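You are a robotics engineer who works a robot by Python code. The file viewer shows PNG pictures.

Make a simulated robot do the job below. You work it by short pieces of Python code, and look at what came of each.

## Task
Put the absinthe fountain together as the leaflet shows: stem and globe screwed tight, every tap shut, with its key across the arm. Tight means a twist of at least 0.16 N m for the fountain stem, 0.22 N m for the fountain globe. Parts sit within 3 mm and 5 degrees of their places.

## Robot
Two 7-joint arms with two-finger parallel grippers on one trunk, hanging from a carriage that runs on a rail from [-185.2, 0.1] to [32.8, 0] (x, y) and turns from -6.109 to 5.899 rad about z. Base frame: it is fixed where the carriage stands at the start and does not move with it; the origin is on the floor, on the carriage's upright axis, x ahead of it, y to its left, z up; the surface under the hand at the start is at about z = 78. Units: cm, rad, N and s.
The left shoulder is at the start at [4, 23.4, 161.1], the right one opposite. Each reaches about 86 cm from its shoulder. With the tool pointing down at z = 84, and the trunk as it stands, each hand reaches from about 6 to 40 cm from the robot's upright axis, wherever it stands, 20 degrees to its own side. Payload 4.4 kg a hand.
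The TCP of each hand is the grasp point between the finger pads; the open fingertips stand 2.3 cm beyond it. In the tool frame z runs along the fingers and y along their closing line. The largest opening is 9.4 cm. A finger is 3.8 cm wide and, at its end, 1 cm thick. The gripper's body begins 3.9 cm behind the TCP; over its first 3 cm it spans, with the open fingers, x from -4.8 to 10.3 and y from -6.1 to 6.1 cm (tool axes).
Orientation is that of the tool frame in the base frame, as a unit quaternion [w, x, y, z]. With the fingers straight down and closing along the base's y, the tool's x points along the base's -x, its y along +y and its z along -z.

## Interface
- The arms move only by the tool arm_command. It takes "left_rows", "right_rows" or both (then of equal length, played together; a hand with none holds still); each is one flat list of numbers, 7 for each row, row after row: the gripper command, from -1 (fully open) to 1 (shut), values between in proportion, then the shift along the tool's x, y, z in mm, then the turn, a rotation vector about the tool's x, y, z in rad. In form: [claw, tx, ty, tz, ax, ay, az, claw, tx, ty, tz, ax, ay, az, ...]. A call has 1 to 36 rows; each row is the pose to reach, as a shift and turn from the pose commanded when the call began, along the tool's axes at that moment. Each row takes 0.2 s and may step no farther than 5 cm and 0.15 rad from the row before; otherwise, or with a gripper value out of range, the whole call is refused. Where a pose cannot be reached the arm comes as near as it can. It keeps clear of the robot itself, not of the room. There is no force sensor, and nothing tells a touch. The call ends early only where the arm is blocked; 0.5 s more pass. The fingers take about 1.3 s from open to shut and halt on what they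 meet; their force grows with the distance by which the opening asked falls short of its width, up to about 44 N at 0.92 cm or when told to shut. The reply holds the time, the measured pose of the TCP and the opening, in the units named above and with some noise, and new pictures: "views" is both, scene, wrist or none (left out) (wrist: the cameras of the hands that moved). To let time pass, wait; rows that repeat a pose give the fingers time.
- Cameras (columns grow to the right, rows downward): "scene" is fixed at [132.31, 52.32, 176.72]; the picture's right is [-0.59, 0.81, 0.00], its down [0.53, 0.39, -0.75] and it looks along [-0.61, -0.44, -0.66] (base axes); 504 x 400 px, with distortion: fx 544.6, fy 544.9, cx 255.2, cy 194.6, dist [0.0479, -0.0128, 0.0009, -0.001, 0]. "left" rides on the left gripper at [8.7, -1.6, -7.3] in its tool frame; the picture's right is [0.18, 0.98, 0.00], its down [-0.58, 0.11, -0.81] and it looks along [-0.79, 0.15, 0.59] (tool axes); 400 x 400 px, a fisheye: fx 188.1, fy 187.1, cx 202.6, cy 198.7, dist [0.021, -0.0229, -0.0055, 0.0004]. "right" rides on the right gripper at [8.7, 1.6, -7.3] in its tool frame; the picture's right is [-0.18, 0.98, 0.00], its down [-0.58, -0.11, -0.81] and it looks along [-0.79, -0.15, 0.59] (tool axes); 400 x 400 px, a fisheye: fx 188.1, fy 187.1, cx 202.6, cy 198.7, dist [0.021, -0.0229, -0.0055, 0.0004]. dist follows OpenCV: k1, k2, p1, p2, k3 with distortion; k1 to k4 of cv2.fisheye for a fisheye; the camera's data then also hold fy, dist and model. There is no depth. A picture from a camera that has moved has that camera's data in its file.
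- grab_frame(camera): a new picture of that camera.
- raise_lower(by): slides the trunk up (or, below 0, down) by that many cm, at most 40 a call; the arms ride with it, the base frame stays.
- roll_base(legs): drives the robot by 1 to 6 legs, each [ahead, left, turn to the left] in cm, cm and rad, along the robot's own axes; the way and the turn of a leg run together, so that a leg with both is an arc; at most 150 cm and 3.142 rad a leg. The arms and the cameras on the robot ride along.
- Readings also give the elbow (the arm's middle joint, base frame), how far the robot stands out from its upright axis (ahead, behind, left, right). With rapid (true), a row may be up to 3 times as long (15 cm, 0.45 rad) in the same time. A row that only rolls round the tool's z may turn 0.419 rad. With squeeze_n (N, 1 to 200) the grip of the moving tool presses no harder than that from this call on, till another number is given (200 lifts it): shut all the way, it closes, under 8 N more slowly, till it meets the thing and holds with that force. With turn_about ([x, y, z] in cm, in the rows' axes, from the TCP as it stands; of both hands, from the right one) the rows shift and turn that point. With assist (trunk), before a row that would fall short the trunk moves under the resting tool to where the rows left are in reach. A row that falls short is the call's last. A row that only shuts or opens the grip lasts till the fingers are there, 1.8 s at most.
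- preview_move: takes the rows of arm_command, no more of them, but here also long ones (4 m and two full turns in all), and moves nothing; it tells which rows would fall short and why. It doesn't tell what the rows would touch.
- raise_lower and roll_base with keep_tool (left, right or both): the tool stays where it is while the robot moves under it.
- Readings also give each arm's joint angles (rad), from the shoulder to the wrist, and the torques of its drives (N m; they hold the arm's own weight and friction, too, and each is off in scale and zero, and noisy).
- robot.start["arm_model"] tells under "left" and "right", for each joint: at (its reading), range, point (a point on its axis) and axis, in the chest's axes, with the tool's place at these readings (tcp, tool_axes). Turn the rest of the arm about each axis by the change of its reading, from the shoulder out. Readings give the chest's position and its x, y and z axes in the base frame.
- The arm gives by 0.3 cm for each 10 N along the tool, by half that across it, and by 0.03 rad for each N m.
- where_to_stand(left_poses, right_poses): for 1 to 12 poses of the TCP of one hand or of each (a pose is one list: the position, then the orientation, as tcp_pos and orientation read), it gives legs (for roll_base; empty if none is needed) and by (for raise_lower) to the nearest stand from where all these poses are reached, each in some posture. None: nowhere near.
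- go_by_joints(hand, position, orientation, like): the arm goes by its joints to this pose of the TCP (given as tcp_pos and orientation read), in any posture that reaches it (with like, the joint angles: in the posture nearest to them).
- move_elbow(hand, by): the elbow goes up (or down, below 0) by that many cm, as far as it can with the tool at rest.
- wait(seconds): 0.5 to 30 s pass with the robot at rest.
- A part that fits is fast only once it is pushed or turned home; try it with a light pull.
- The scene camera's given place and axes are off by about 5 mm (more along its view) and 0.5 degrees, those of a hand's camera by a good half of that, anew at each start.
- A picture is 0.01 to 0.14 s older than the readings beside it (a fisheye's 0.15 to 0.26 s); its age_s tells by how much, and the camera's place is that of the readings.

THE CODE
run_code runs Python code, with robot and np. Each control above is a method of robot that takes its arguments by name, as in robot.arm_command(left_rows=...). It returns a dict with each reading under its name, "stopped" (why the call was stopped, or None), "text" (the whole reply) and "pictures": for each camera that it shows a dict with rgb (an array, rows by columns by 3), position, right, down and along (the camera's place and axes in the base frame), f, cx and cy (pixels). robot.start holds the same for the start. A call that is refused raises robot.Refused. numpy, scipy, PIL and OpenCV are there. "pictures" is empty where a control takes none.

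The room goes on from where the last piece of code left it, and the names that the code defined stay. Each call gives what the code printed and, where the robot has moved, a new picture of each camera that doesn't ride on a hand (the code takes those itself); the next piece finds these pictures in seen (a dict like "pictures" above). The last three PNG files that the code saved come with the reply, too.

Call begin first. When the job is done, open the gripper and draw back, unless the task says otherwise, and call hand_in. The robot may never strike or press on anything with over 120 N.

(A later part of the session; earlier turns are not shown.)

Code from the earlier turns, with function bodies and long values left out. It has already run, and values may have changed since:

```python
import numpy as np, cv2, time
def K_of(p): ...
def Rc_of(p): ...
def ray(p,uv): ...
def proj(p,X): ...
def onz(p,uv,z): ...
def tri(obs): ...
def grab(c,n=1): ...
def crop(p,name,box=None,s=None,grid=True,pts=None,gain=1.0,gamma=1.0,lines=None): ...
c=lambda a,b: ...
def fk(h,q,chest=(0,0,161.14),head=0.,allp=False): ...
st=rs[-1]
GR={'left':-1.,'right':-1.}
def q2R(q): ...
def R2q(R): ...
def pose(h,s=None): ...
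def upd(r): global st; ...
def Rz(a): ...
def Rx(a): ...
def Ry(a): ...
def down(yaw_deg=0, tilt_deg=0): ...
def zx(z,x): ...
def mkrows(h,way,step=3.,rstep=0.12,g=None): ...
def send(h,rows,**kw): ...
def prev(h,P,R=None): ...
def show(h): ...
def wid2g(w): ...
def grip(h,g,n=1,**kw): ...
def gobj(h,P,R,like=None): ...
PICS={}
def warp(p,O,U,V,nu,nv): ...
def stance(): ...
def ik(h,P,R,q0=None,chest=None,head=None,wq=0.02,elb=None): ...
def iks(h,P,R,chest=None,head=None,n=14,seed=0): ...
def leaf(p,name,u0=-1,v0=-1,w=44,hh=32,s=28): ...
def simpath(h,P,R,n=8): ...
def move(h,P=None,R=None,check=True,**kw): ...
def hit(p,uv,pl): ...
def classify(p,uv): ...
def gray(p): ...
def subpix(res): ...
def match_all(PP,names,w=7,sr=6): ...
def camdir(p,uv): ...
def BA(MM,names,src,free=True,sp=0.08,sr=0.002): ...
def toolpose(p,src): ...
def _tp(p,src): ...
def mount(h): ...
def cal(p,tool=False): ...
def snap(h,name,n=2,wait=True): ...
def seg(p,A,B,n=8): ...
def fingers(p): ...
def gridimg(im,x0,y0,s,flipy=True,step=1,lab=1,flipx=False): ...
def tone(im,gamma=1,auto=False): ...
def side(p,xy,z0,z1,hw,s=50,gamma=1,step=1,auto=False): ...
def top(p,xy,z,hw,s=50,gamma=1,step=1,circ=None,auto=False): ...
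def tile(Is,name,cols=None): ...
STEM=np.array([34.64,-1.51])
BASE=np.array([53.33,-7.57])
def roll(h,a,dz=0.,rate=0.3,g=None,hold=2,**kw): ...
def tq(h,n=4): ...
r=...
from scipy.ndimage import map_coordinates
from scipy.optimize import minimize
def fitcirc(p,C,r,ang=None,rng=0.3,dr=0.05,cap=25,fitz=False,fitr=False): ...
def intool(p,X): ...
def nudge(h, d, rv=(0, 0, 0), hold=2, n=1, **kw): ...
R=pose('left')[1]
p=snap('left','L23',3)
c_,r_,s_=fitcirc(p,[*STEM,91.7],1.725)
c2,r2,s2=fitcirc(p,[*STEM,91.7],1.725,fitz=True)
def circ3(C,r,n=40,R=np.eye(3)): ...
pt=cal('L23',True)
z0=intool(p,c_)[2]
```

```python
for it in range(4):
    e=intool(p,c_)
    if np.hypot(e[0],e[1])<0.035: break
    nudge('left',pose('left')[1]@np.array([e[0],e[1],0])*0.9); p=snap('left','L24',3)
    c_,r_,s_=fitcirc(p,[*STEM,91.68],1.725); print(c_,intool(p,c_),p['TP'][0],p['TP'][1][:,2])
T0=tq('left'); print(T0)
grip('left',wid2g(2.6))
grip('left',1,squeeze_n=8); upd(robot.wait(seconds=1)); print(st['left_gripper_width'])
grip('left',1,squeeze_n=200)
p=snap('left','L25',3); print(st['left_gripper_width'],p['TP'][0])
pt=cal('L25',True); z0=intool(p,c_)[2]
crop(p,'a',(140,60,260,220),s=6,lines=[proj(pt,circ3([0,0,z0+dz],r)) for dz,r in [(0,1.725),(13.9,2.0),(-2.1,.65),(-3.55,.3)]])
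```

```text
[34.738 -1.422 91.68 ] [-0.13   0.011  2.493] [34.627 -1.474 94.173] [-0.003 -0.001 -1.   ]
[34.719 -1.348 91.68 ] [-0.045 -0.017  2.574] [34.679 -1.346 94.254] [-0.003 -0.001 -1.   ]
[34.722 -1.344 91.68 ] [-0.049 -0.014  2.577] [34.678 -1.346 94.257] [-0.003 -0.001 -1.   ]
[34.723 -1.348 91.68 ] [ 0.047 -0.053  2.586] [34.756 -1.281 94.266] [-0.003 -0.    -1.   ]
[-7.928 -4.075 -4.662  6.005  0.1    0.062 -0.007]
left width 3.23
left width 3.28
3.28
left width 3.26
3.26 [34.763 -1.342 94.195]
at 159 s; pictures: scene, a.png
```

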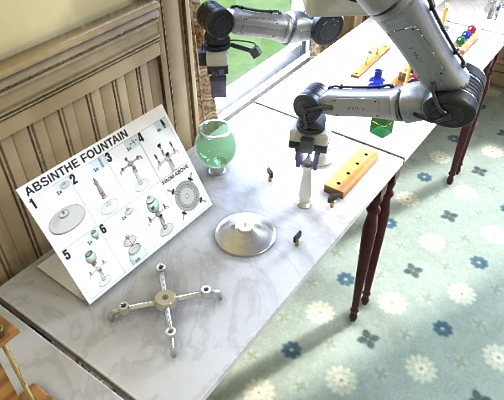

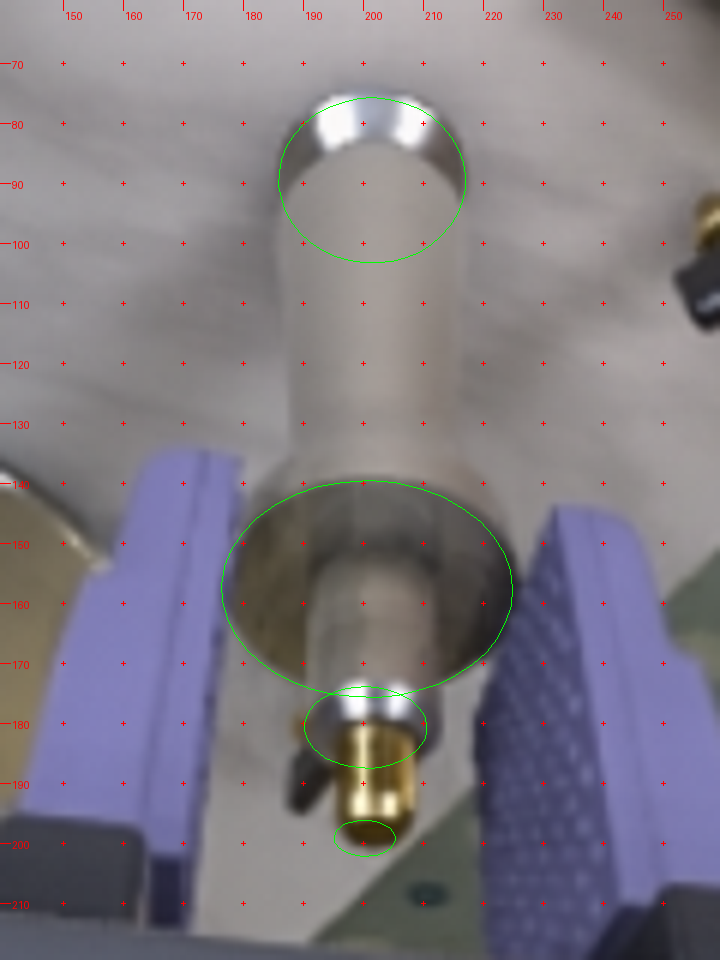

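```python
grip('left',wid2g(5.0))
nudge('left',[0,0,0.3]); p=snap('left','L26',3)
c_,r_,s_=fitcirc(p,[*STEM,91.7],1.725); print(c_,intool(p,c_),p['TP'][0],p['TP'][1][:,2])
grip('left',1,squeeze_n=8); upd(robot.wait(seconds=1)); print(st['left_gripper_width'])
p=snap('left','L27',3); print(st['left_gripper_width'],p['TP'][0])
pt=cal('L27',True); z0=intool(p,c_)[2]
crop(p,'a',(140,60,260,220),s=6,lines=[proj(pt,circ3([0,0,z0+dz],r)) for dz,r in [(0,1.725),(13.9,2.0),(-2.1,.65),(-3.55,.3)]]+fingers(pt))
```

```text
left width 5.03
[34.647 -1.488 91.7  ] [ 0.125 -0.091  2.745] [34.737 -1.347 94.444] [-0.001 -0.005 -1.   ]
left width 1.35
1.36
1.36 [34.75  -1.383 94.449]
at 166 s; pictures: scene, a.png
```

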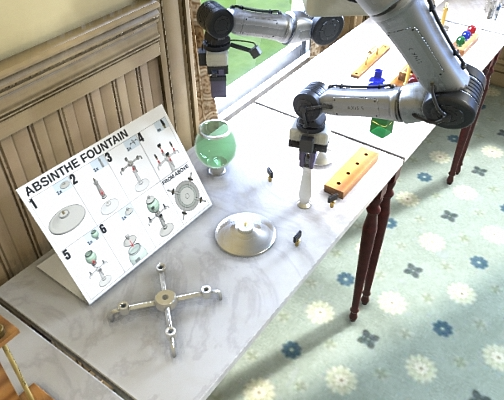

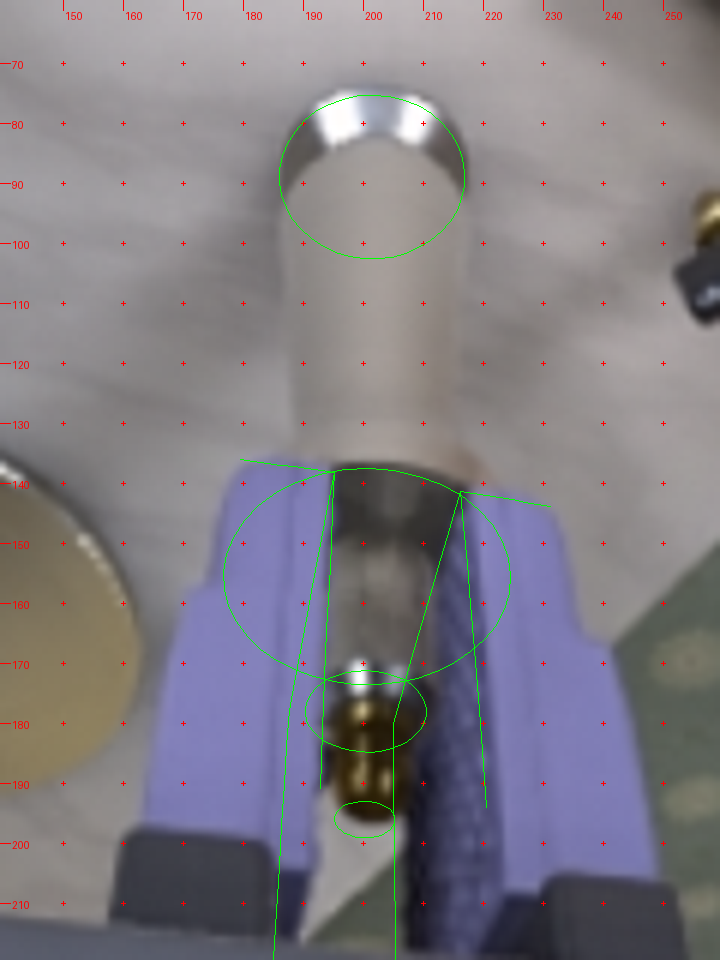

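```python
grip('left',1,squeeze_n=200)
nudge('left',[0,0,7],n=4); p=snap('left','L28',3); print(st['left_gripper_width'],tq('left')-T0)
pt=cal('L28',True)
cb,rb,sb=fitcirc(pt,[0,0,16.55],2.0,ang=np.arange(-80,81,3)); print('bottom in tool',cb,sb)
print(simpath('left',np.array([*BASE,101]),down(20,0))[-1])
move('left',[*BASE,101],down(20,0)); p=snap('left','L29',3); pt=cal('L29',True)
cb,rb,sb=fitcirc(pt,[0,0,16.55],2.0,ang=np.arange(-80,81,3)); print('bottom in tool',cb,sb)
crop(p,'a',(130,20,280,150),s=7,lines=[proj(pt,circ3(cb,2.0)),proj(p,circ3([*BASE,81.05],2.0)),proj(p,circ3([*BASE,78.2],7.5))])
```

```text
left width 1.34
1.34 [-0.672 -0.19  -0.725  1.077  0.025  0.018  0.002]
bottom in tool [ 0.184  0.037 16.55 ] 1.5268089771270752
(array([-0.46 ,  0.058, -0.361,  2.145, -0.109, -1.693,  1.571]), 2.2587821826524515e-06, array([ 42.472,  23.25 , 116.295]))
left P [ 53.54  -7.42 100.95] z [ 0.001  0.006 -1.   ] x [-0.939 -0.343 -0.003] w 1.34 q [-0.457, 0.047, -0.351, 2.142, -0.115, -1.702, 1.557] elb [42.32, 22.64, 116.08] t7 -0.02
   err 0.26 0.006 out [31.3, 17.2, 30.8, 38.1]
bottom in tool [ 0.228  0.037 16.55 ] 1.8137396574020386
at 175 s; pictures: scene, a.png
```

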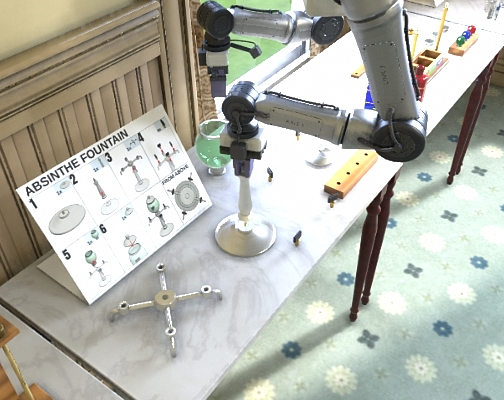

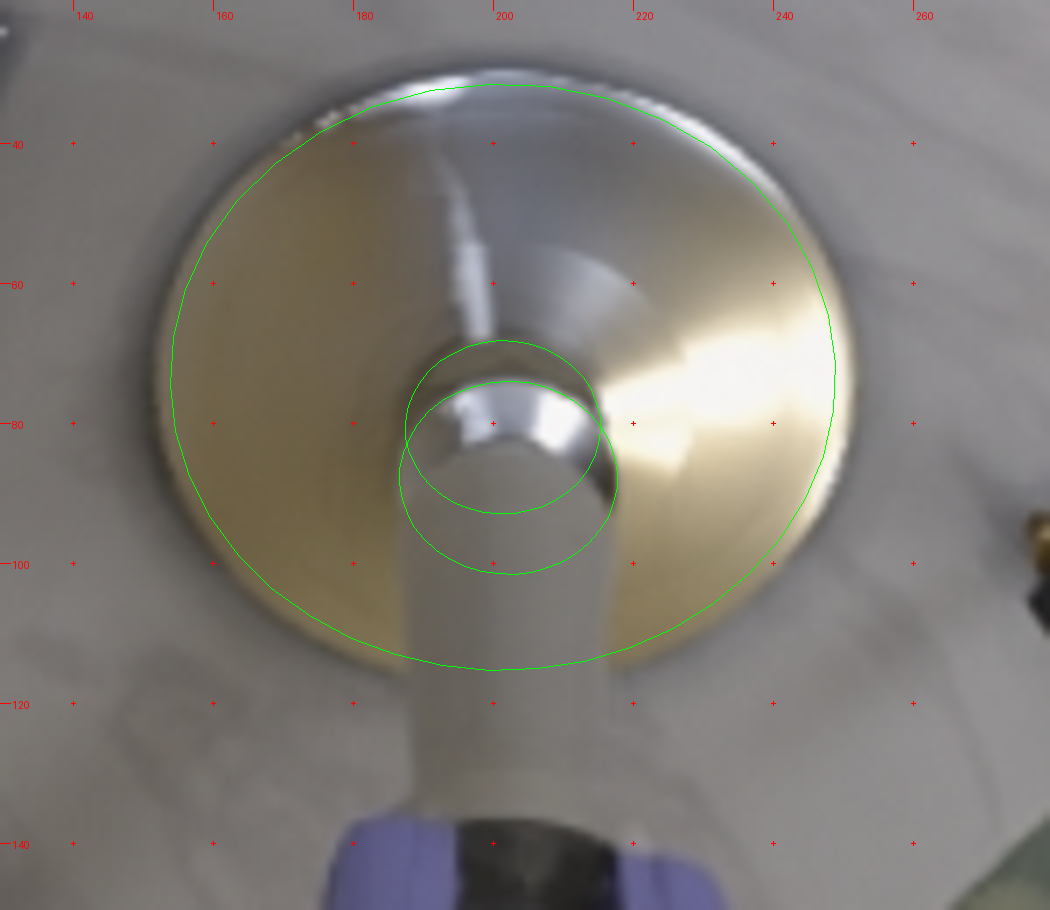

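```python
def fitr(p,C,rs,ang):
    im=cv2.GaussianBlur(p['rgb'].astype(np.float32),(0,0),0.6); a=np.radians(ang); U=np.c_[np.cos(a),np.sin(a),0*a]; out=[]
    for r in rs:
        v=[]
        for rr in(r-.04,r+.04):
            uv=proj(p,np.array(C)+U*rr); v.append(np.stack([map_coordinates(im[...,k],[uv[:,1],uv[:,0]],order=1) for k in range(3)],1))
        out.append(np.mean(np.log1p(np.linalg.norm(v[0]-v[1],axis=1)/8)))
    return rs[int(np.argmax(out))]
for n in ['L15','L16','L17','L22','L23']:
    p=cal(n); cf,_,_=fitcirc(p,[*STEM,91.7],1.725); d=p['position']-cf; a0=np.degrees(np.arctan2(d[1],d[0]))
    cb,_,_=fitcirc(p,[*cf[:2],77.9],2.0,ang=a0+np.arange(-80,81,3)); u=d[:2]/np.linalg.norm(d[:2])
    print(n,'apparent offset of foot toward camera',(cb-cf)[:2]@u,'lateral',np.cross(np.r_[u,0],cb-cf)[2])
for n in ['L18','L19','L20','L29']:
    print(n,fitcirc(cal(n),[*BASE,78.0],7.95,fitr=True,dr=0.06))
Rr=down(25,30); Pr=np.array([38,-14.5,91.])
print(simpath('right',np.array([33,-20,104.]),down(0,10))[-1], ik('right',Pr,Rr))
```

```text
L15 apparent offset of foot toward camera 0.14125393277426473 lateral -0.10163931463169636
L16 apparent offset of foot toward camera 0.19088782563503115 lateral -0.03249095995888917
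L17 apparent offset of foot toward camera 0.09938610471537701 lateral -0.033593043781050005
L22 apparent offset of foot toward camera 0.017532030422720037 lateral -0.0025947334252566278
L23 apparent offset of foot toward camera 0.008523885110229744 lateral 0.0006254615928061097
L18 (array([53.482, -7.643, 78.   ]), np.float64(7.975000002706871), np.float64(1.3588807582855225))
L19 (array([53.434, -7.777, 78.   ]), np.float64(7.96405344945608), np.float64(1.2923693656921387))
L20 (array([53.085, -7.655, 78.   ]), np.float64(7.978695794537954), np.float64(1.5967129468917847))
L29 (array([53.409, -7.473, 78.   ]), np.float64(7.899164658697022), np.float64(1.2262533903121948))
(array([-0.316,  0.454, -0.798,  2.283,  0.067, -1.565,  0.017]), 1.7182214137690443e-06, array([ -2.425, -20.347, 117.576])) (array([-0.194,  0.443, -1.004,  1.784,  0.254, -0.808, -0.371]), 5.086654085256633e-05, array([  0.418, -22.643, 116.545]))
at 175 s; pictures: none, as the robot has not moved
```

```python
for o in simpath('left',np.array([*BASE,101]),down(100,0),4): print(o)
move('left',[*BASE,101],down(100,0),fix=False)
move('right',[33,-16,104.],down(0,10),fix=False)
move('right',[36,-13,92.],down(20,30),fix=False)
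p=snap('right','R9',4); pl=snap('left','L30',3)
tile([side(p,BASE,77,102,6,s=40),crop(p,None,(100,20,300,220),s=3)],'a')
```

```text
(array([-0.5  , -0.07 , -0.263,  2.144, -0.188, -1.675,  1.765]), 5.10265937596037e-06, array([ 38.213,  21.355, 116.979]))
(array([-0.528, -0.194, -0.179,  2.145, -0.258, -1.642,  1.975]), 5.254909180789748e-06, array([ 34.493,  19.069, 117.967]))
(array([-0.547, -0.319, -0.097,  2.145, -0.323, -1.6  ,  2.189]), 5.4658490493994215e-06, array([ 31.197,  16.35 , 119.256]))
(array([-0.554, -0.381, -0.057,  2.145, -0.354, -1.574,  2.472]), 6.992220514684918e-06, array([ 29.724,  14.871, 120.011]))
left P [ 53.3   -7.69 101.14] z [-0.004 -0.002 -1.   ] x [ 0.176 -0.984  0.001] w 1.34 q [-0.52, -0.166, -0.204, 2.145, -0.241, -1.655, 2.712] elb [35.29, 19.44, 117.48] t7 -0.04
   err 0.19 0.005 out [32.1, 18.2, 30.0, 38.1]
right P [ 32.88 -15.93 104.16] z [ 0.175 -0.    -0.985] x [-0.985  0.004 -0.175] w 9.39 q [-0.356, 0.421, -0.887, 2.292, -0.042, -1.571, 0.068] elb [-2.47, -18.4, 117.5] t7 -0.06
   err 0.21 0.004 out [32.1, 18.2, 30.0, 44.3]
right P [ 36.02 -13.08  91.94] z [ 0.468  0.169 -0.867] x [-0.815 -0.297 -0.498] w 9.39 q [-0.246, 0.476, -1.031, 1.845, 0.119, -0.801, -0.194] elb [-1.62, -21.93, 117.0] t7 -0.03
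   err 0.1 0.003 out [32.1, 18.2, 30.0, 45.9]
at 183 s; pictures: scene, a.png
```

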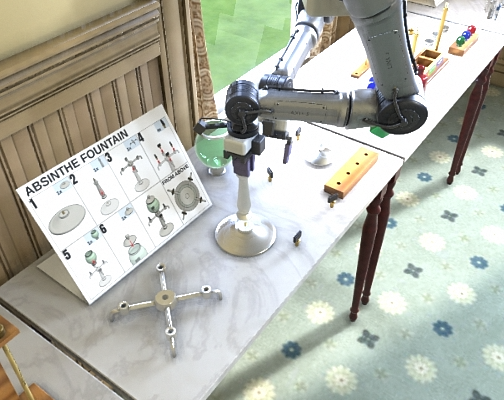

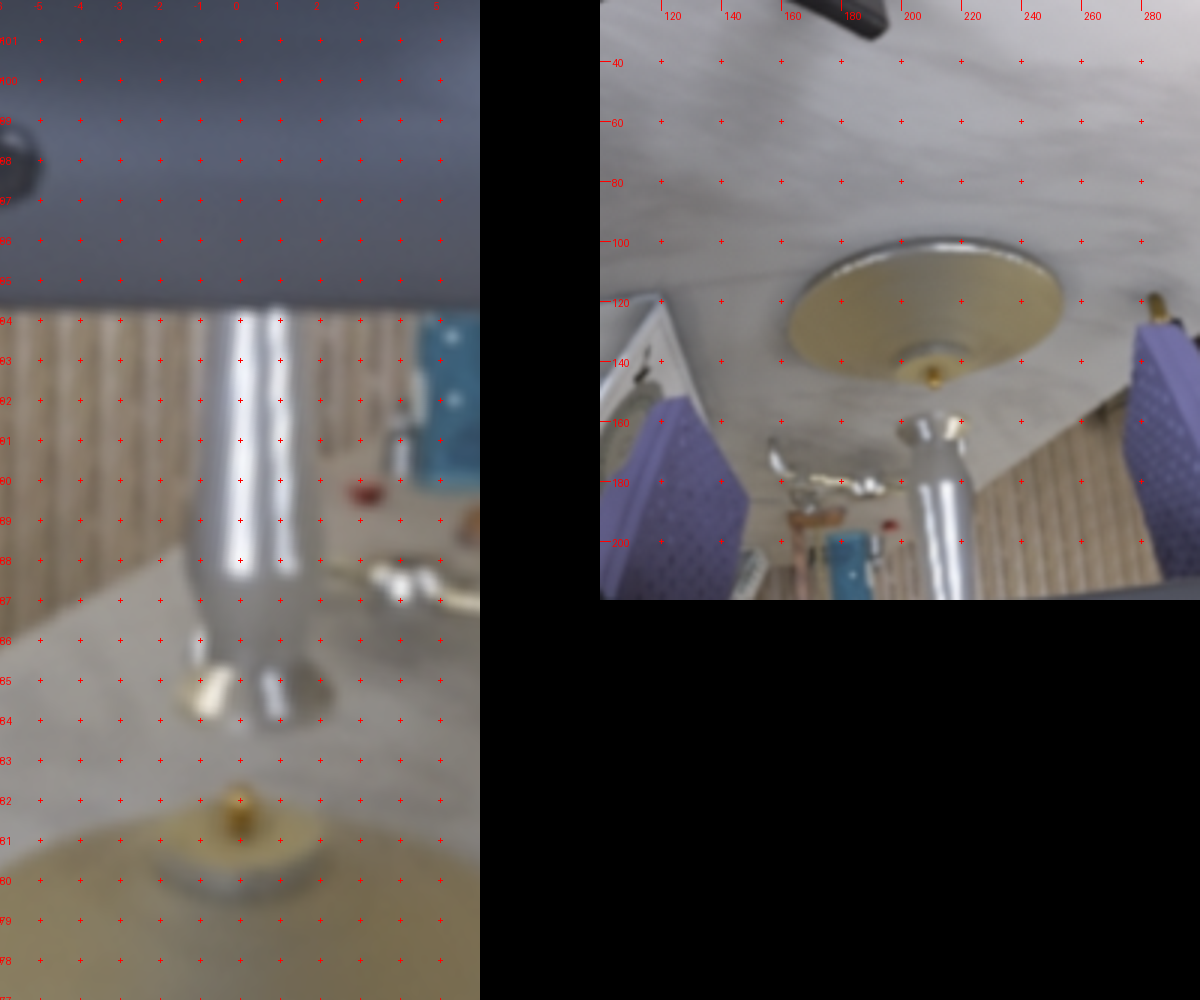

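```python
CB=np.array([0.2,0.035,16.62])
def tip(p,c): P,R=p['TP']; return P+R@c
print(tip(pl,CB))
for it in range(3):
    e=np.r_[BASE,82.65]-tip(pl,CB); print('e',e)
    if np.hypot(*e[:2])<0.04 and abs(e[2])<0.1: break
    nudge('left',e,n=2); pl=snap('left','L31',3)
print(tip(pl,CB),pl['TP'][1][:,2])
p=snap('right','R10',4); pt=cal('L31',True)
print(fitcirc(pt,[0,0,16.55],2.0,ang=np.arange(-80,81,3)), fitcirc(pl,[*BASE,78.0],7.95,fitr=True,dr=0.06))
tile([side(p,BASE,79,87,3.5,s=80,auto=True),top(pl,BASE,81.05,3.5,s=80,circ=[2.0])],'a')
```

```text
[53.224 -7.908 84.448]
e [ 0.106  0.338 -1.798]
e [-0.031  0.009  0.028]
[53.361 -7.579 82.622] [-0.006 -0.002 -1.   ]
(array([ 0.243, -0.015, 16.55 ]), 2.0, np.float64(1.117160677909851)) (array([53.275, -7.474, 78.   ]), np.float64(7.908933214893497), np.float64(1.4211788177490234))
at 185 s; pictures: scene, a.png
```

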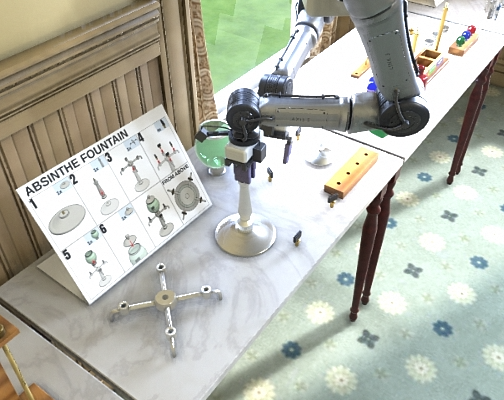

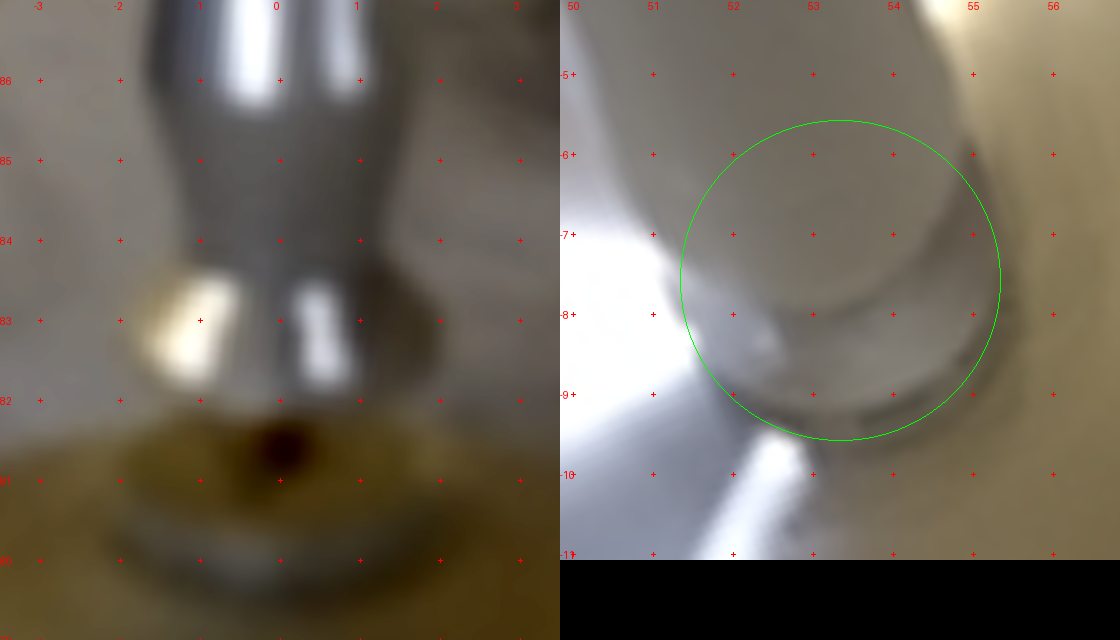

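```python
def jac(h):
    P,R,pts,ax=fk(h,st[h+'_joint angles'],*stance(),allp=True)
    return np.vstack([np.cross(ax,P-pts).T,ax.T])
def force(h,dT):
    J=jac(h); w=np.array([1,1,1,1.5,6,6,10.]); A=np.c_[J[:3].T/100,J[3:].T]*w[:,None]
    A=np.vstack([A,np.diag([0.01,0.01,0.01,1.5,1.5,0.05])]); b=np.r_[dT*w,np.zeros(6)]
    return np.linalg.lstsq(A,b,rcond=None)[0]   # wrench that the tool exerts
def zavg(h):
    return (pose(h)[0]+fk(h,st[h+'_joint angles'],*stance())[0])/2
nudge('left',[0,0,-0.1]); T0=tq('left',3); z0=zavg('left'); print(z0); cz=0
for i in range(6):
    nudge('left',[0,0,-0.2]); cz-=0.2; T=tq('left',2); F=force('left',T-T0); print(round(cz,2),zavg('left')-z0,F)
    if F[2]<-7: break
p=snap('right','R11',4); pl=snap('left','L32',3); print(tip(pl,CB))
tile([side(p,BASE,79,87,3.5,s=80,auto=True),top(pl,BASE,81.05,3.5,s=80,circ=[2.0])],'a')
```

```text
[53.406 -7.347 99.079]
-0.2 [-0.041 -0.03  -0.165] [-0.07  -0.336  0.024  0.048  0.008  0.001]
-0.4 [ 0.109 -0.079 -0.311] [ 0.208 -0.252 -0.305  0.035  0.031  0.02 ]
-0.6 [-0.012 -0.092 -0.478] [ 0.294 -0.185  0.172 -0.034  0.016  0.011]
-0.8 [ 0.07  -0.098 -0.672] [ 0.252 -0.092  0.108 -0.002  0.024  0.021]
-1.0 [-0.037  0.055 -0.834] [ 2.05  -2.178 -1.432  0.031  0.073  0.017]
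-1.2 [-0.058  0.022 -0.825] [ 2.881 -2.922 -9.299 -0.051  0.123  0.008]
[53.269 -7.561 81.645]
at 198 s; pictures: scene, a.png
```

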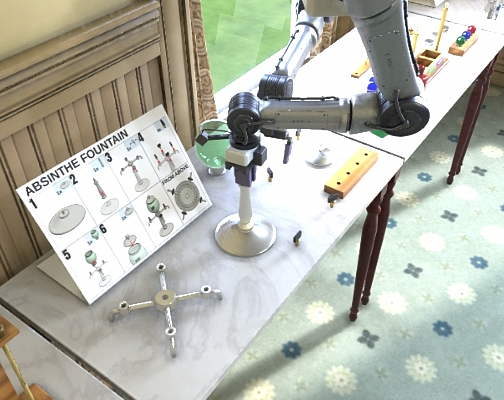

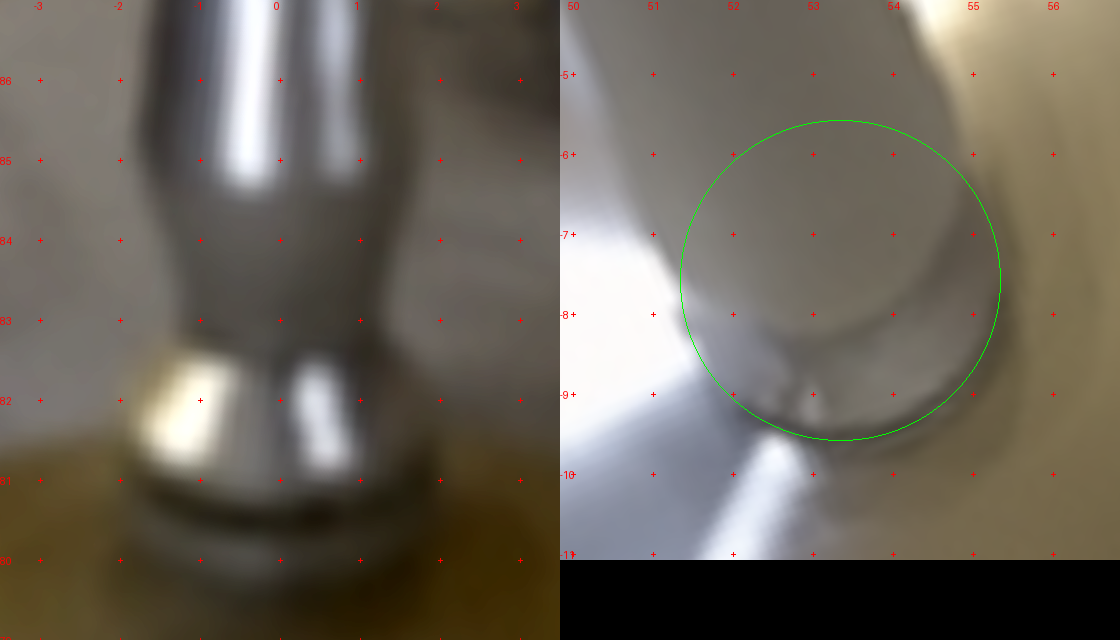

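```python
def yaw(h):
    R=pose(h)[1]; return np.degrees(np.arctan2(-R[1,0],-R[0,0]))
tot=0
def screw(a,dz=0,ab=(0.15,0.02,0),n=2,rate=0.14):
    global tot
    r=roll('left',a,dz,rate=rate,turn_about=list(ab)); tot+=a
    T=tq('left',n); F=force('left',T-T0); P,R=pose('left')
    print('tot %.2f yaw %.1f'%(tot,yaw('left')),'ax',zavg('left')+R@np.array(ab),'F',np.round(F[:3],1),'t7 %.3f'%(T[6]-T0[6]),'q7',st['left_joint angles'][6],'w',st['left_gripper_width'])
    return T[6]-T0[6]
for i in range(4):
    t7=screw(0.5,0.0)
    if abs(t7)>0.1: break
p=snap('right','R12',4); pl=snap('left','L33',3); print(tip(pl,CB))
tile([side(p,BASE,79,87,3.5,s=80,auto=True),top(pl,BASE,81.05,3.5,s=80,circ=[2.0])],'a')
```

```text
tot 0.50 yaw 71.6 ax [53.363 -7.411 98.247] F [ 4.2 -1.  -6.2] t7 -0.008 q7 2.429 w 1.34
tot 1.00 yaw 42.8 ax [53.415 -7.453 98.234] F [ 5.5 -1.2 -6.1] t7 0.007 q7 2.121 w 1.34
tot 1.50 yaw 14.3 ax [53.402 -7.47  98.253] F [10.   0.9 -5. ] t7 -0.018 q7 1.808 w 1.34
tot 2.00 yaw -14.7 ax [53.406 -7.512 98.152] F [11.4  1.  -4.1] t7 -0.033 q7 1.477 w 1.34
[53.31  -7.484 81.538]
at 208 s; pictures: scene, a.png
```

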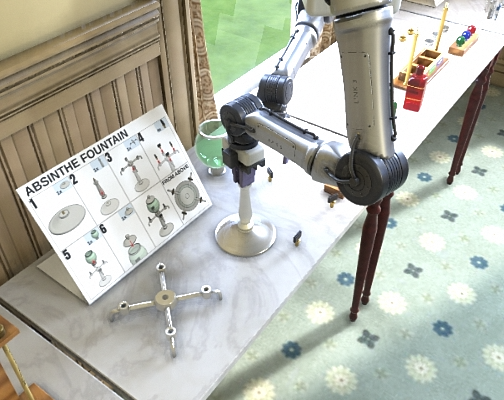

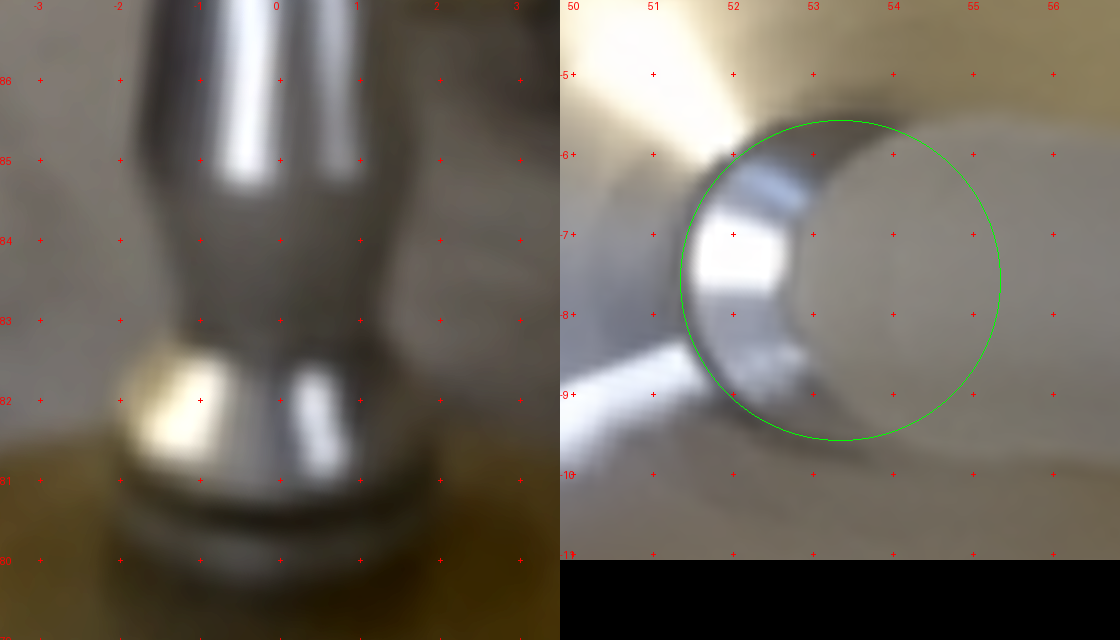

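```python
LOG=[]; FREE={'left':False,'right':True}
def upd(r):
    global st
    if 'left_tcp_pos' in r or 'right_tcp_pos' in r:
        n=dict(st); n.update(r); st=n
        LOG.append({**{k:v for k,v in n.items() if k not in('pictures','text')},'free':dict(FREE)})
    if r.get('stopped'): print('STOPPED:',r['stopped'])
    return r
for i in range(8):
    t7=screw(0.5,0.02)
    if abs(t7)>0.1 or st['left_joint angles'][6]<-2.4: break
print(st['left_elbow'],st['left_joint angles'])
p=snap('right','R13',4); pl=snap('left','L34',3); print(tip(pl,CB))
tile([side(p,BASE,79,87,3.5,s=80,auto=True),top(pl,BASE,81.05,3.5,s=80,circ=[2.0])],'a')
```

```text
tot 2.50 yaw -43.0 ax [53.434 -7.575 98.139] F [14.8  3.  -2.4] t7 -0.023 q7 1.122 w 1.34
tot 3.00 yaw -71.6 ax [53.426 -7.63  98.158] F [17.7  4.1 -3.3] t7 -0.028 q7 0.766 w 1.34
tot 3.50 yaw -100.6 ax [53.368 -7.616 98.178] F [20.3  1.  -2.2] t7 -0.033 q7 0.374 w 1.34
tot 4.00 yaw -129.1 ax [53.348 -7.585 98.198] F [20.5  1.4  2.3] t7 -0.018 q7 -0.007 w 1.34
tot 4.50 yaw -157.9 ax [53.311 -7.642 98.134] F [23.7 -1.2 -2.1] t7 -0.033 q7 -0.41 w 1.34
tot 5.00 yaw 173.6 ax [53.262 -7.511 98.115] F [22.7 -3.5  4.6] t7 -0.048 q7 -0.813 w 1.34
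tot 5.50 yaw 145.0 ax [53.248 -7.492 98.123] F [23.8 -6.1  2.6] t7 -0.053 q7 -1.216 w 1.34
tot 6.00 yaw 116.1 ax [53.427 -7.419 98.132] F [ 25.5 -10.    1.5] t7 -0.048 q7 -1.611 w 1.34
[79.02, 8.13, 127.05] [0.752, 0.635, -1.974, 2.059, 0.508, -1.251, -1.611]
[53.304 -7.45  81.54 ]
at 228 s; pictures: scene, a.png
```

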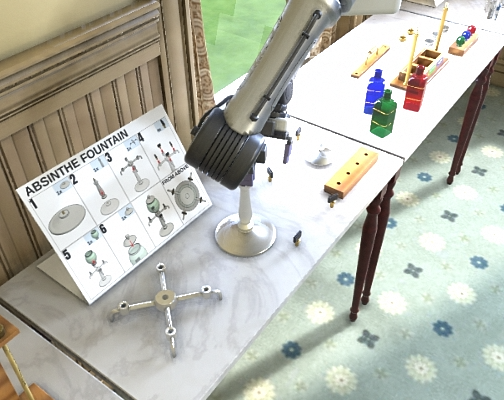

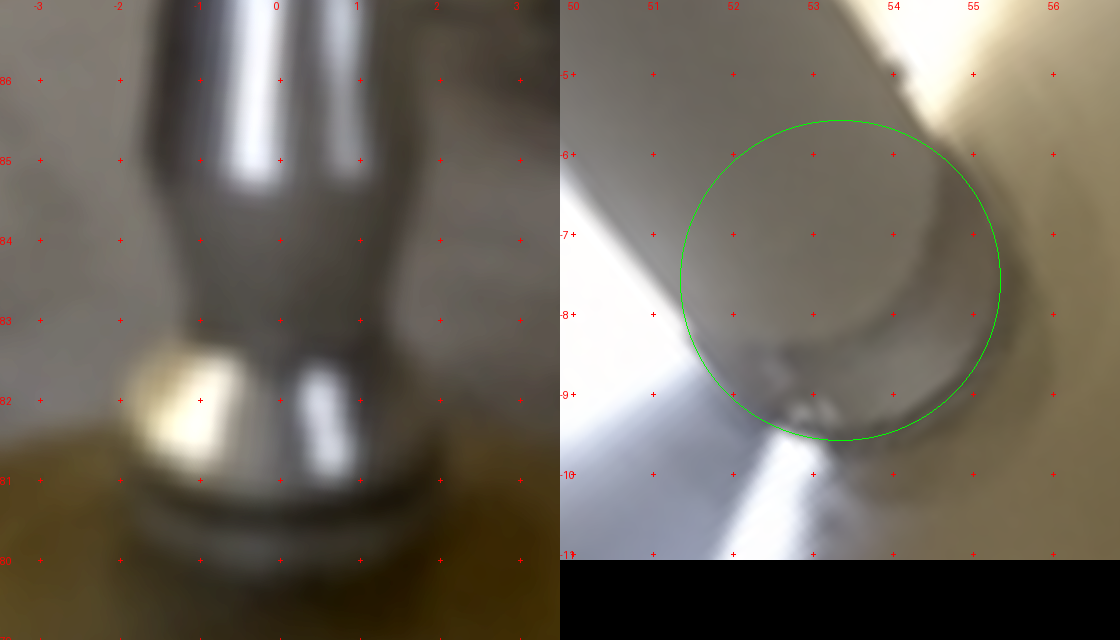

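```python
pr=cal('R11')
def prof(n,xy=BASE,z0=79.5,z1=86.5,a=-1.5,b=1.2,ref=None):
    p=dict(ref or pr); p['rgb']=PICS[n]['rgb']
    d=np.r_[xy,0]-p['position']*[1,1,0]; d/=np.linalg.norm(d); U=np.array([d[1],-d[0],0]); s=100
    im=warp(p,np.r_[xy,z1]+U*a,U/s,[0,0,-1/s],int((b-a)*s),int((z1-z0)*s)).astype(float).mean(2)
    return z1-np.arange(im.shape[0])/s,im.mean(1)
def edges(n):
    z,v=prof(n); g=np.gradient(cv2.GaussianBlur(v[:,None],(0,0),6)[:,0])
    def pk(lo,hi,sg):
        m=(z>lo)&(z<hi); w=np.clip(sg*g[m]-0.5*(sg*g[m]).max(),0,None); return round(float((z[m]*w).sum()/w.sum()),3)
    return pk(84,86,-1),pk(81.6,83,1),pk(80.2,81.5,-1)
for n in ['R11','R12','R13']: print(n,edges(n))
tile([side(dict(pr,rgb=PICS[n]['rgb']),BASE,79,87,2.5,s=80,auto=True) for n in ['R11','R12','R13']],'a')
```

```text
R11 (84.745, 82.399, 81.056)
R12 (84.689, 82.328, 80.927)
R13 (84.666, 82.31, 80.924)
at 228 s; pictures: a.png
```

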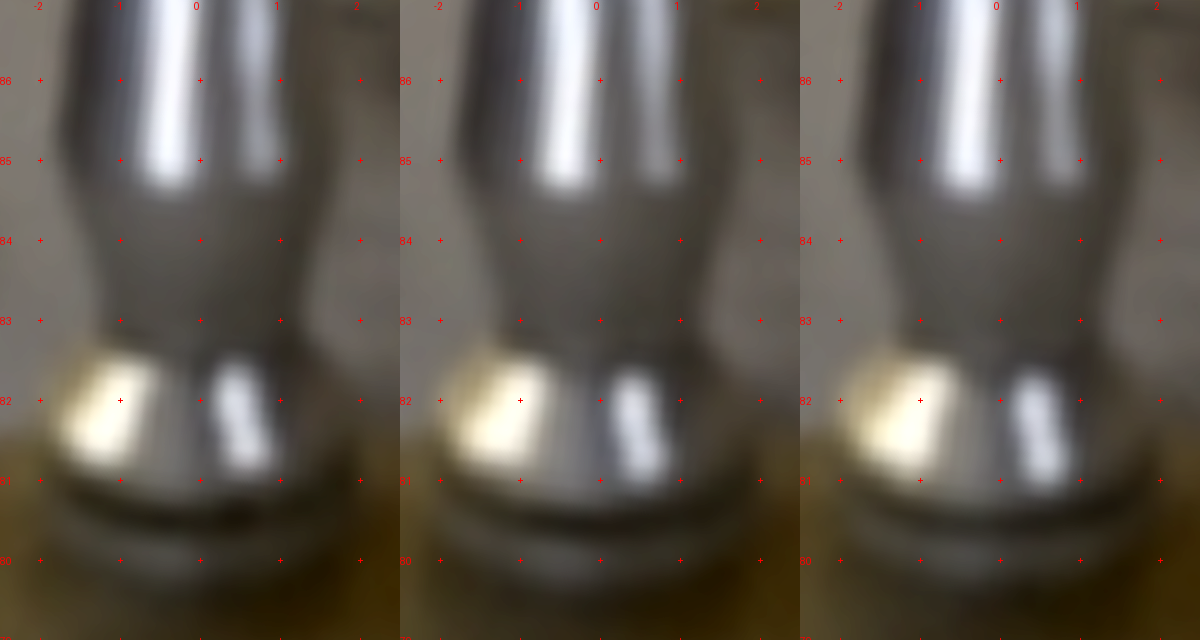

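```python
T1=tq('left',3); z1=zavg('left'); cz=0
for i in range(5):
    nudge('left',[0,0,0.15]); cz+=0.15; T=tq('left',2); F=force('left',T-T1); print(round(cz,2),zavg('left')-z1,F)
p=snap('right','R14',4); print(edges('R14'))
tile([side(dict(pr,rgb=PICS[n]['rgb']),BASE,72,87,4.5,s=60,auto=True) for n in ['R13','R14']],'a')
```

```text
0.15 [-0.005 -0.005  0.   ] [-0.602  2.27   6.22  -0.006 -0.025  0.001]
0.3 [ 0.009 -0.041  0.015] [-1.873  0.59   8.587 -0.    -0.012  0.077]
0.45 [-0.004 -0.042  0.019] [-2.56  -0.265 11.738  0.03  -0.068  0.056]
0.6 [-0.009 -0.028  0.015] [-0.314  0.255 17.794  0.042 -0.079  0.04 ]
0.75 [ 0.042 -0.074  0.024] [-1.832  0.252 22.679  0.045 -0.106  0.026]
(84.679, 82.351, 80.989)
at 238 s; pictures: scene, a.png
```

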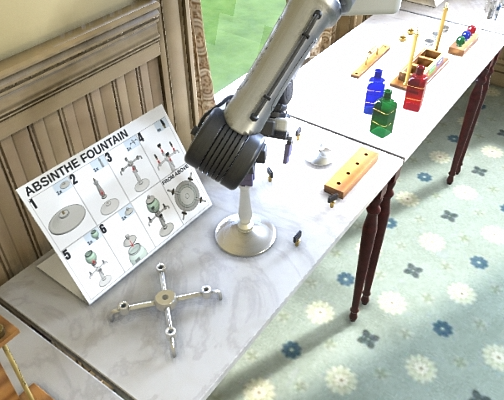

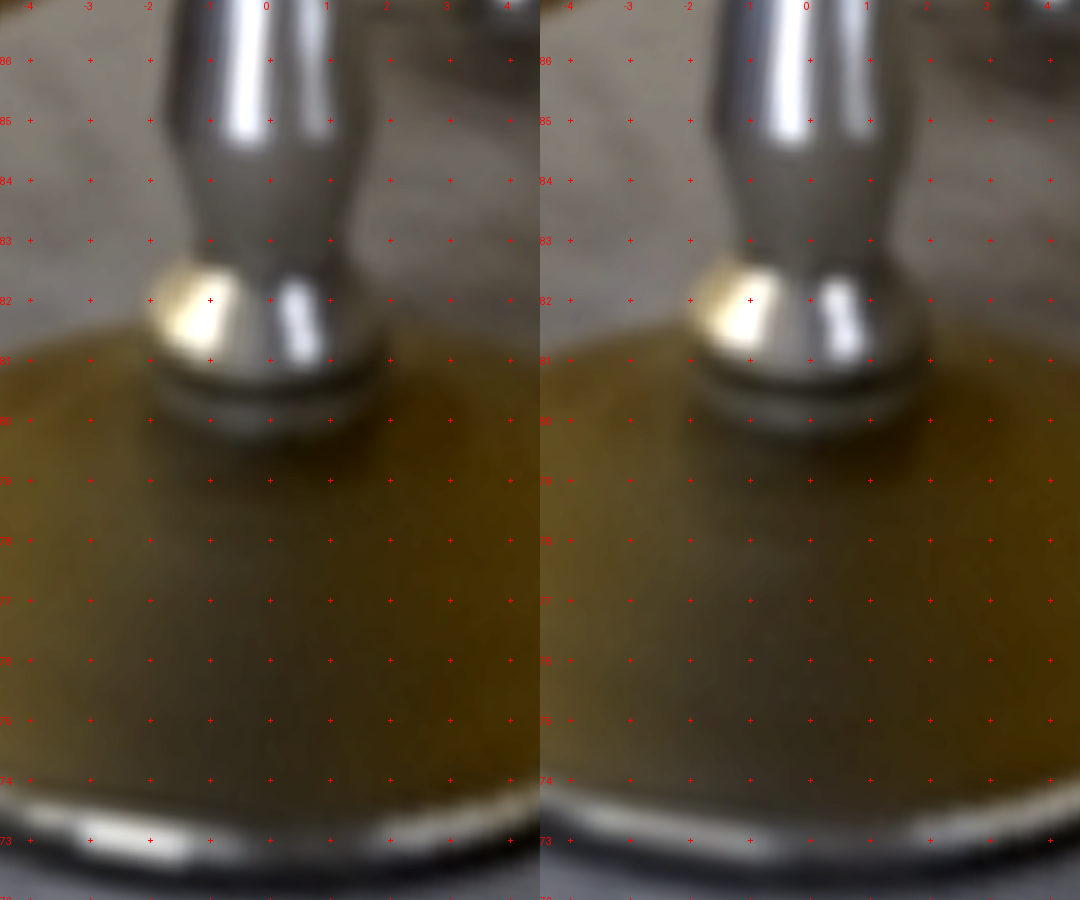

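```python
for i in range(2):
    nudge('left',[0,0,0.15]); cz+=0.15; T=tq('left',2); F=force('left',T-T1); print(round(cz,2),zavg('left')-z1,F)
p=snap('right','R15',4); print(edges('R15'))
tile([side(dict(pr,rgb=PICS[n]['rgb']),BASE,72,87,4.5,s=60,auto=True) for n in ['R13','R15']],'a')
nudge('left',[0,0,-cz],n=4); T=tq('left',2); print(zavg('left')-z1,force('left',T-T1))
```

```text
0.9 [ 0.04  -0.071  0.086] [-4.13   1.123 29.347  0.05  -0.074  0.002]
1.05 [ 0.027 -0.065  0.26 ] [-3.981  1.845 29.942 -0.047 -0.12   0.035]
(84.892, 82.567, 81.215)
[-0.025 -0.07   0.001] [-1.684 -0.145  5.512 -0.057  0.087  0.018]
at 245 s; pictures: scene, a.png
```

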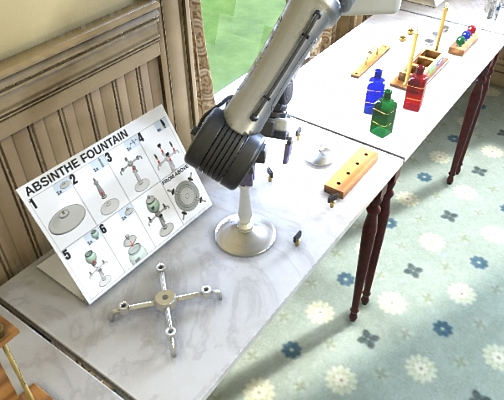

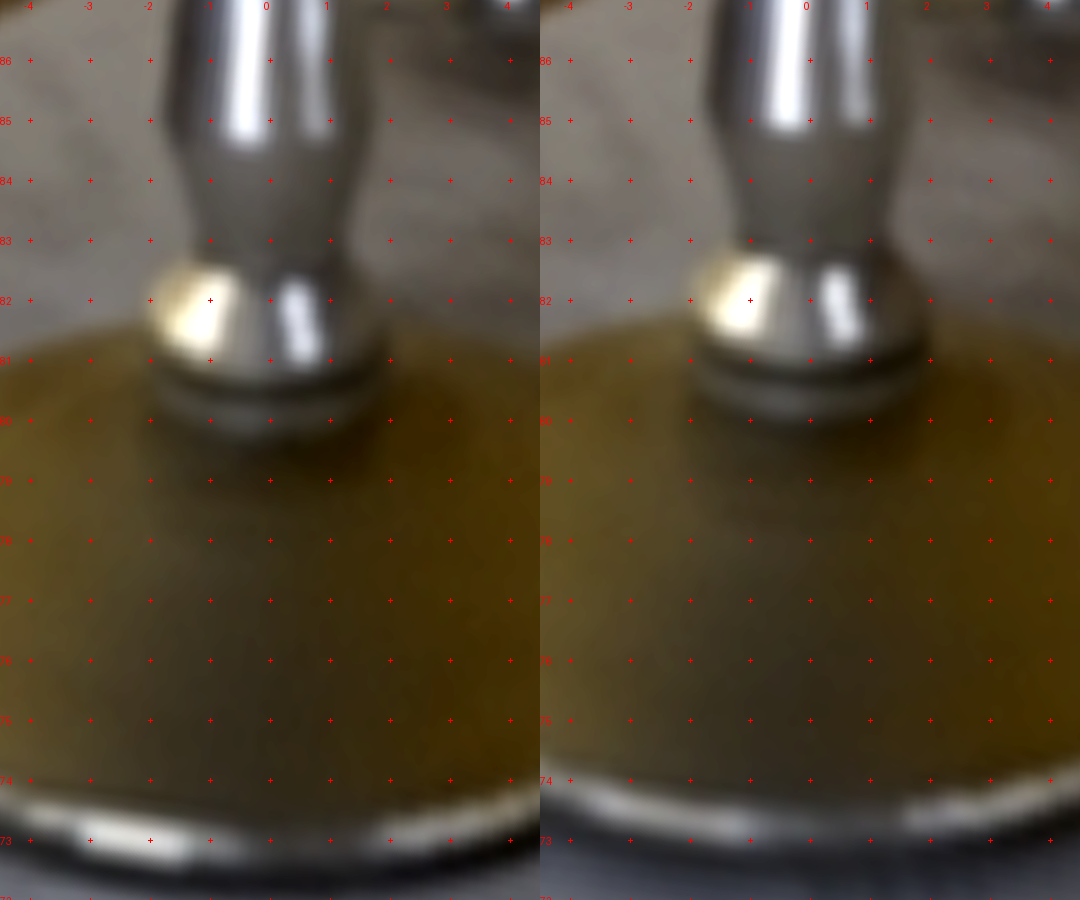

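```python
nudge('left',[0,0,0.25]); grip('left',wid2g(5)); FREE['left']=True
nudge('left',[0,0,0.3])
for i in range(6):
    roll('left',-1.0,rate=0.3); T=tq('left',2); print(st['left_joint angles'],T)
p=snap('left','L35',3); print(yaw('left'),p['TP'][0],p['TP'][1][:,2])
c_,r_,s_=fitcirc(p,[*BASE,95.42],1.725); print(c_,intool(p,c_),s_)
c2,r2,s2=fitcirc(p,c_,1.725,fitz=True); print(c2,intool(p,c2))
tile([top(p,c_[:2],c_[2],2.5,s=100,circ=[r_])],'a')
```

```text
left width 5.02
[0.506, 0.689, -1.67, 2.066, 0.454, -1.356, -0.815] [ 8.62   3.27   2.7    6.065  0.08   0.05  -0.01 ]
[0.272, 0.684, -1.384, 2.072, 0.391, -1.443, -0.003] [ 6.695  4.05   2.14   6.635  0.11   0.03  -0.045]
[0.016, 0.611, -1.072, 2.072, 0.293, -1.525, 0.768] [ 4.565  3.57   1.465  6.87   0.1    0.055 -0.03 ]
[-0.209, 0.459, -0.768, 2.07, 0.173, -1.592, 1.492] [ 2.3    2.185  0.405  7.19   0.105  0.07  -0.035]
[-0.4, 0.204, -0.471, 2.066, -0.009, -1.62, 2.143] [ 0.04  -0.21  -0.99   7.325  0.09   0.11  -0.035]
[-0.517, -0.136, -0.199, 2.07, -0.213, -1.578, 2.742] [-1.27  -3.29  -2.75   7.23   0.105  0.08  -0.025]
100.30083667104572 [53.316 -7.416 98.427] [-0.002 -0.001 -1.   ]
[53.242 -7.483 95.42 ] [0.051 0.079 3.007] 1.4642550945281982
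[53.276 -7.592 95.579] [0.165 0.066 2.848]
at 262 s; pictures: scene, a.png
```

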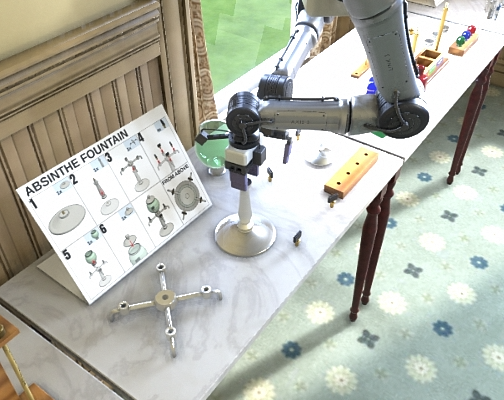

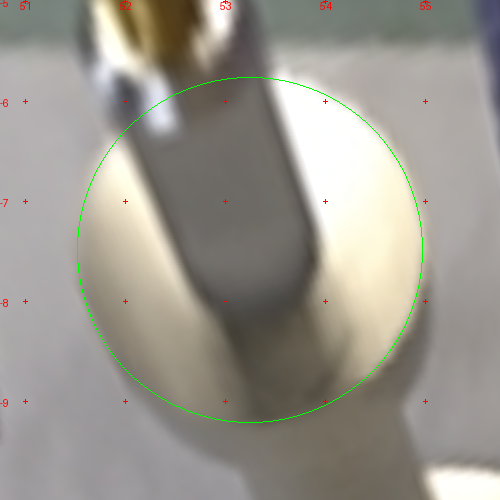

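```python
def regrip_stem(zf,name):
    p=snap('left',name,2)
    for it in range(3):
        c_,r_,s_=fitcirc(p,[*BASE,zf],1.725); e=intool(p,c_); e[2]-=2.78; print('  off',e)
        if np.abs(e).max()<0.07: break
        nudge('left',pose('left')[1]@e); p=snap('left',name,2)
    global T0; T0=tq('left',3); FREE['left']=False
    grip('left',1,squeeze_n=200); 
    assert 1.2<st['left_gripper_width']<1.5
    nudge('left',[0,0,-0.3])
regrip_stem(95.42,'L36')
for i in range(12):
    t7=screw(0.5,0.01,ab=(0,0,0),n=1)
    if abs(t7)>0.12 or st['left_joint angles'][6]<-2.4: break
p=snap('right','R16',4); print(edges('R16'))
tile([side(dict(pr,rgb=PICS[n]['rgb']),BASE,79,87,2.5,s=80,auto=True) for n in ['R11','R13','R16']],'a')
```

```text
off [0.055 0.079 0.227]
  off [ 0.011 -0.012  0.006]
left width 1.32
tot 6.50 yaw 71.6 ax [53.318 -7.453 98.163] F [-0.3  0.5 -7.5] t7 -0.043 q7 2.452 w 1.31
tot 7.00 yaw 42.8 ax [53.43  -7.463 98.15 ] F [ 4.9  2.4 -9.2] t7 -0.043 q7 2.14 w 1.31
tot 7.50 yaw 14.3 ax [53.473 -7.544 98.079] F [ 3.9  5.5 -5.3] t7 -0.063 q7 1.827 w 1.32
tot 8.00 yaw -14.5 ax [53.486 -7.683 98.134] F [ 7.7  4.2 -4.4] t7 -0.033 q7 1.497 w 1.31
tot 8.50 yaw -42.8 ax [53.479 -7.684 98.124] F [11.2  6.6 -2.8] t7 -0.063 q7 1.141 w 1.31
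tot 9.00 yaw -71.9 ax [53.416 -7.751 98.091] F [14.9  6.1 -1.7] t7 -0.043 q7 0.777 w 1.31
tot 9.50 yaw -100.1 ax [53.328 -7.704 98.083] F [17.3  4.  -0.7] t7 -0.043 q7 0.393 w 1.31
tot 10.00 yaw -129.1 ax [53.214 -7.717 98.085] F [17.5  2.1  1.3] t7 -0.053 q7 0.005 w 1.31
tot 10.50 yaw -157.6 ax [53.238 -7.616 98.079] F [20.9  0.3  2. ] t7 -0.033 q7 -0.398 w 1.31
tot 11.00 yaw 173.9 ax [53.243 -7.618 98.053] F [21.  -3.7  2.2] t7 -0.033 q7 -0.803 w 1.31
tot 11.50 yaw 145.2 ax [53.2   -7.57  98.035] F [20.4 -4.3  4.2] t7 -0.043 q7 -1.204 w 1.31
tot 12.00 yaw 116.4 ax [53.263 -7.527 98.033] F [19.2 -7.1  5.7] t7 -0.043 q7 -1.602 w 1.31
(84.474, 82.122, 80.813)
at 289 s; pictures: scene, a.png
```

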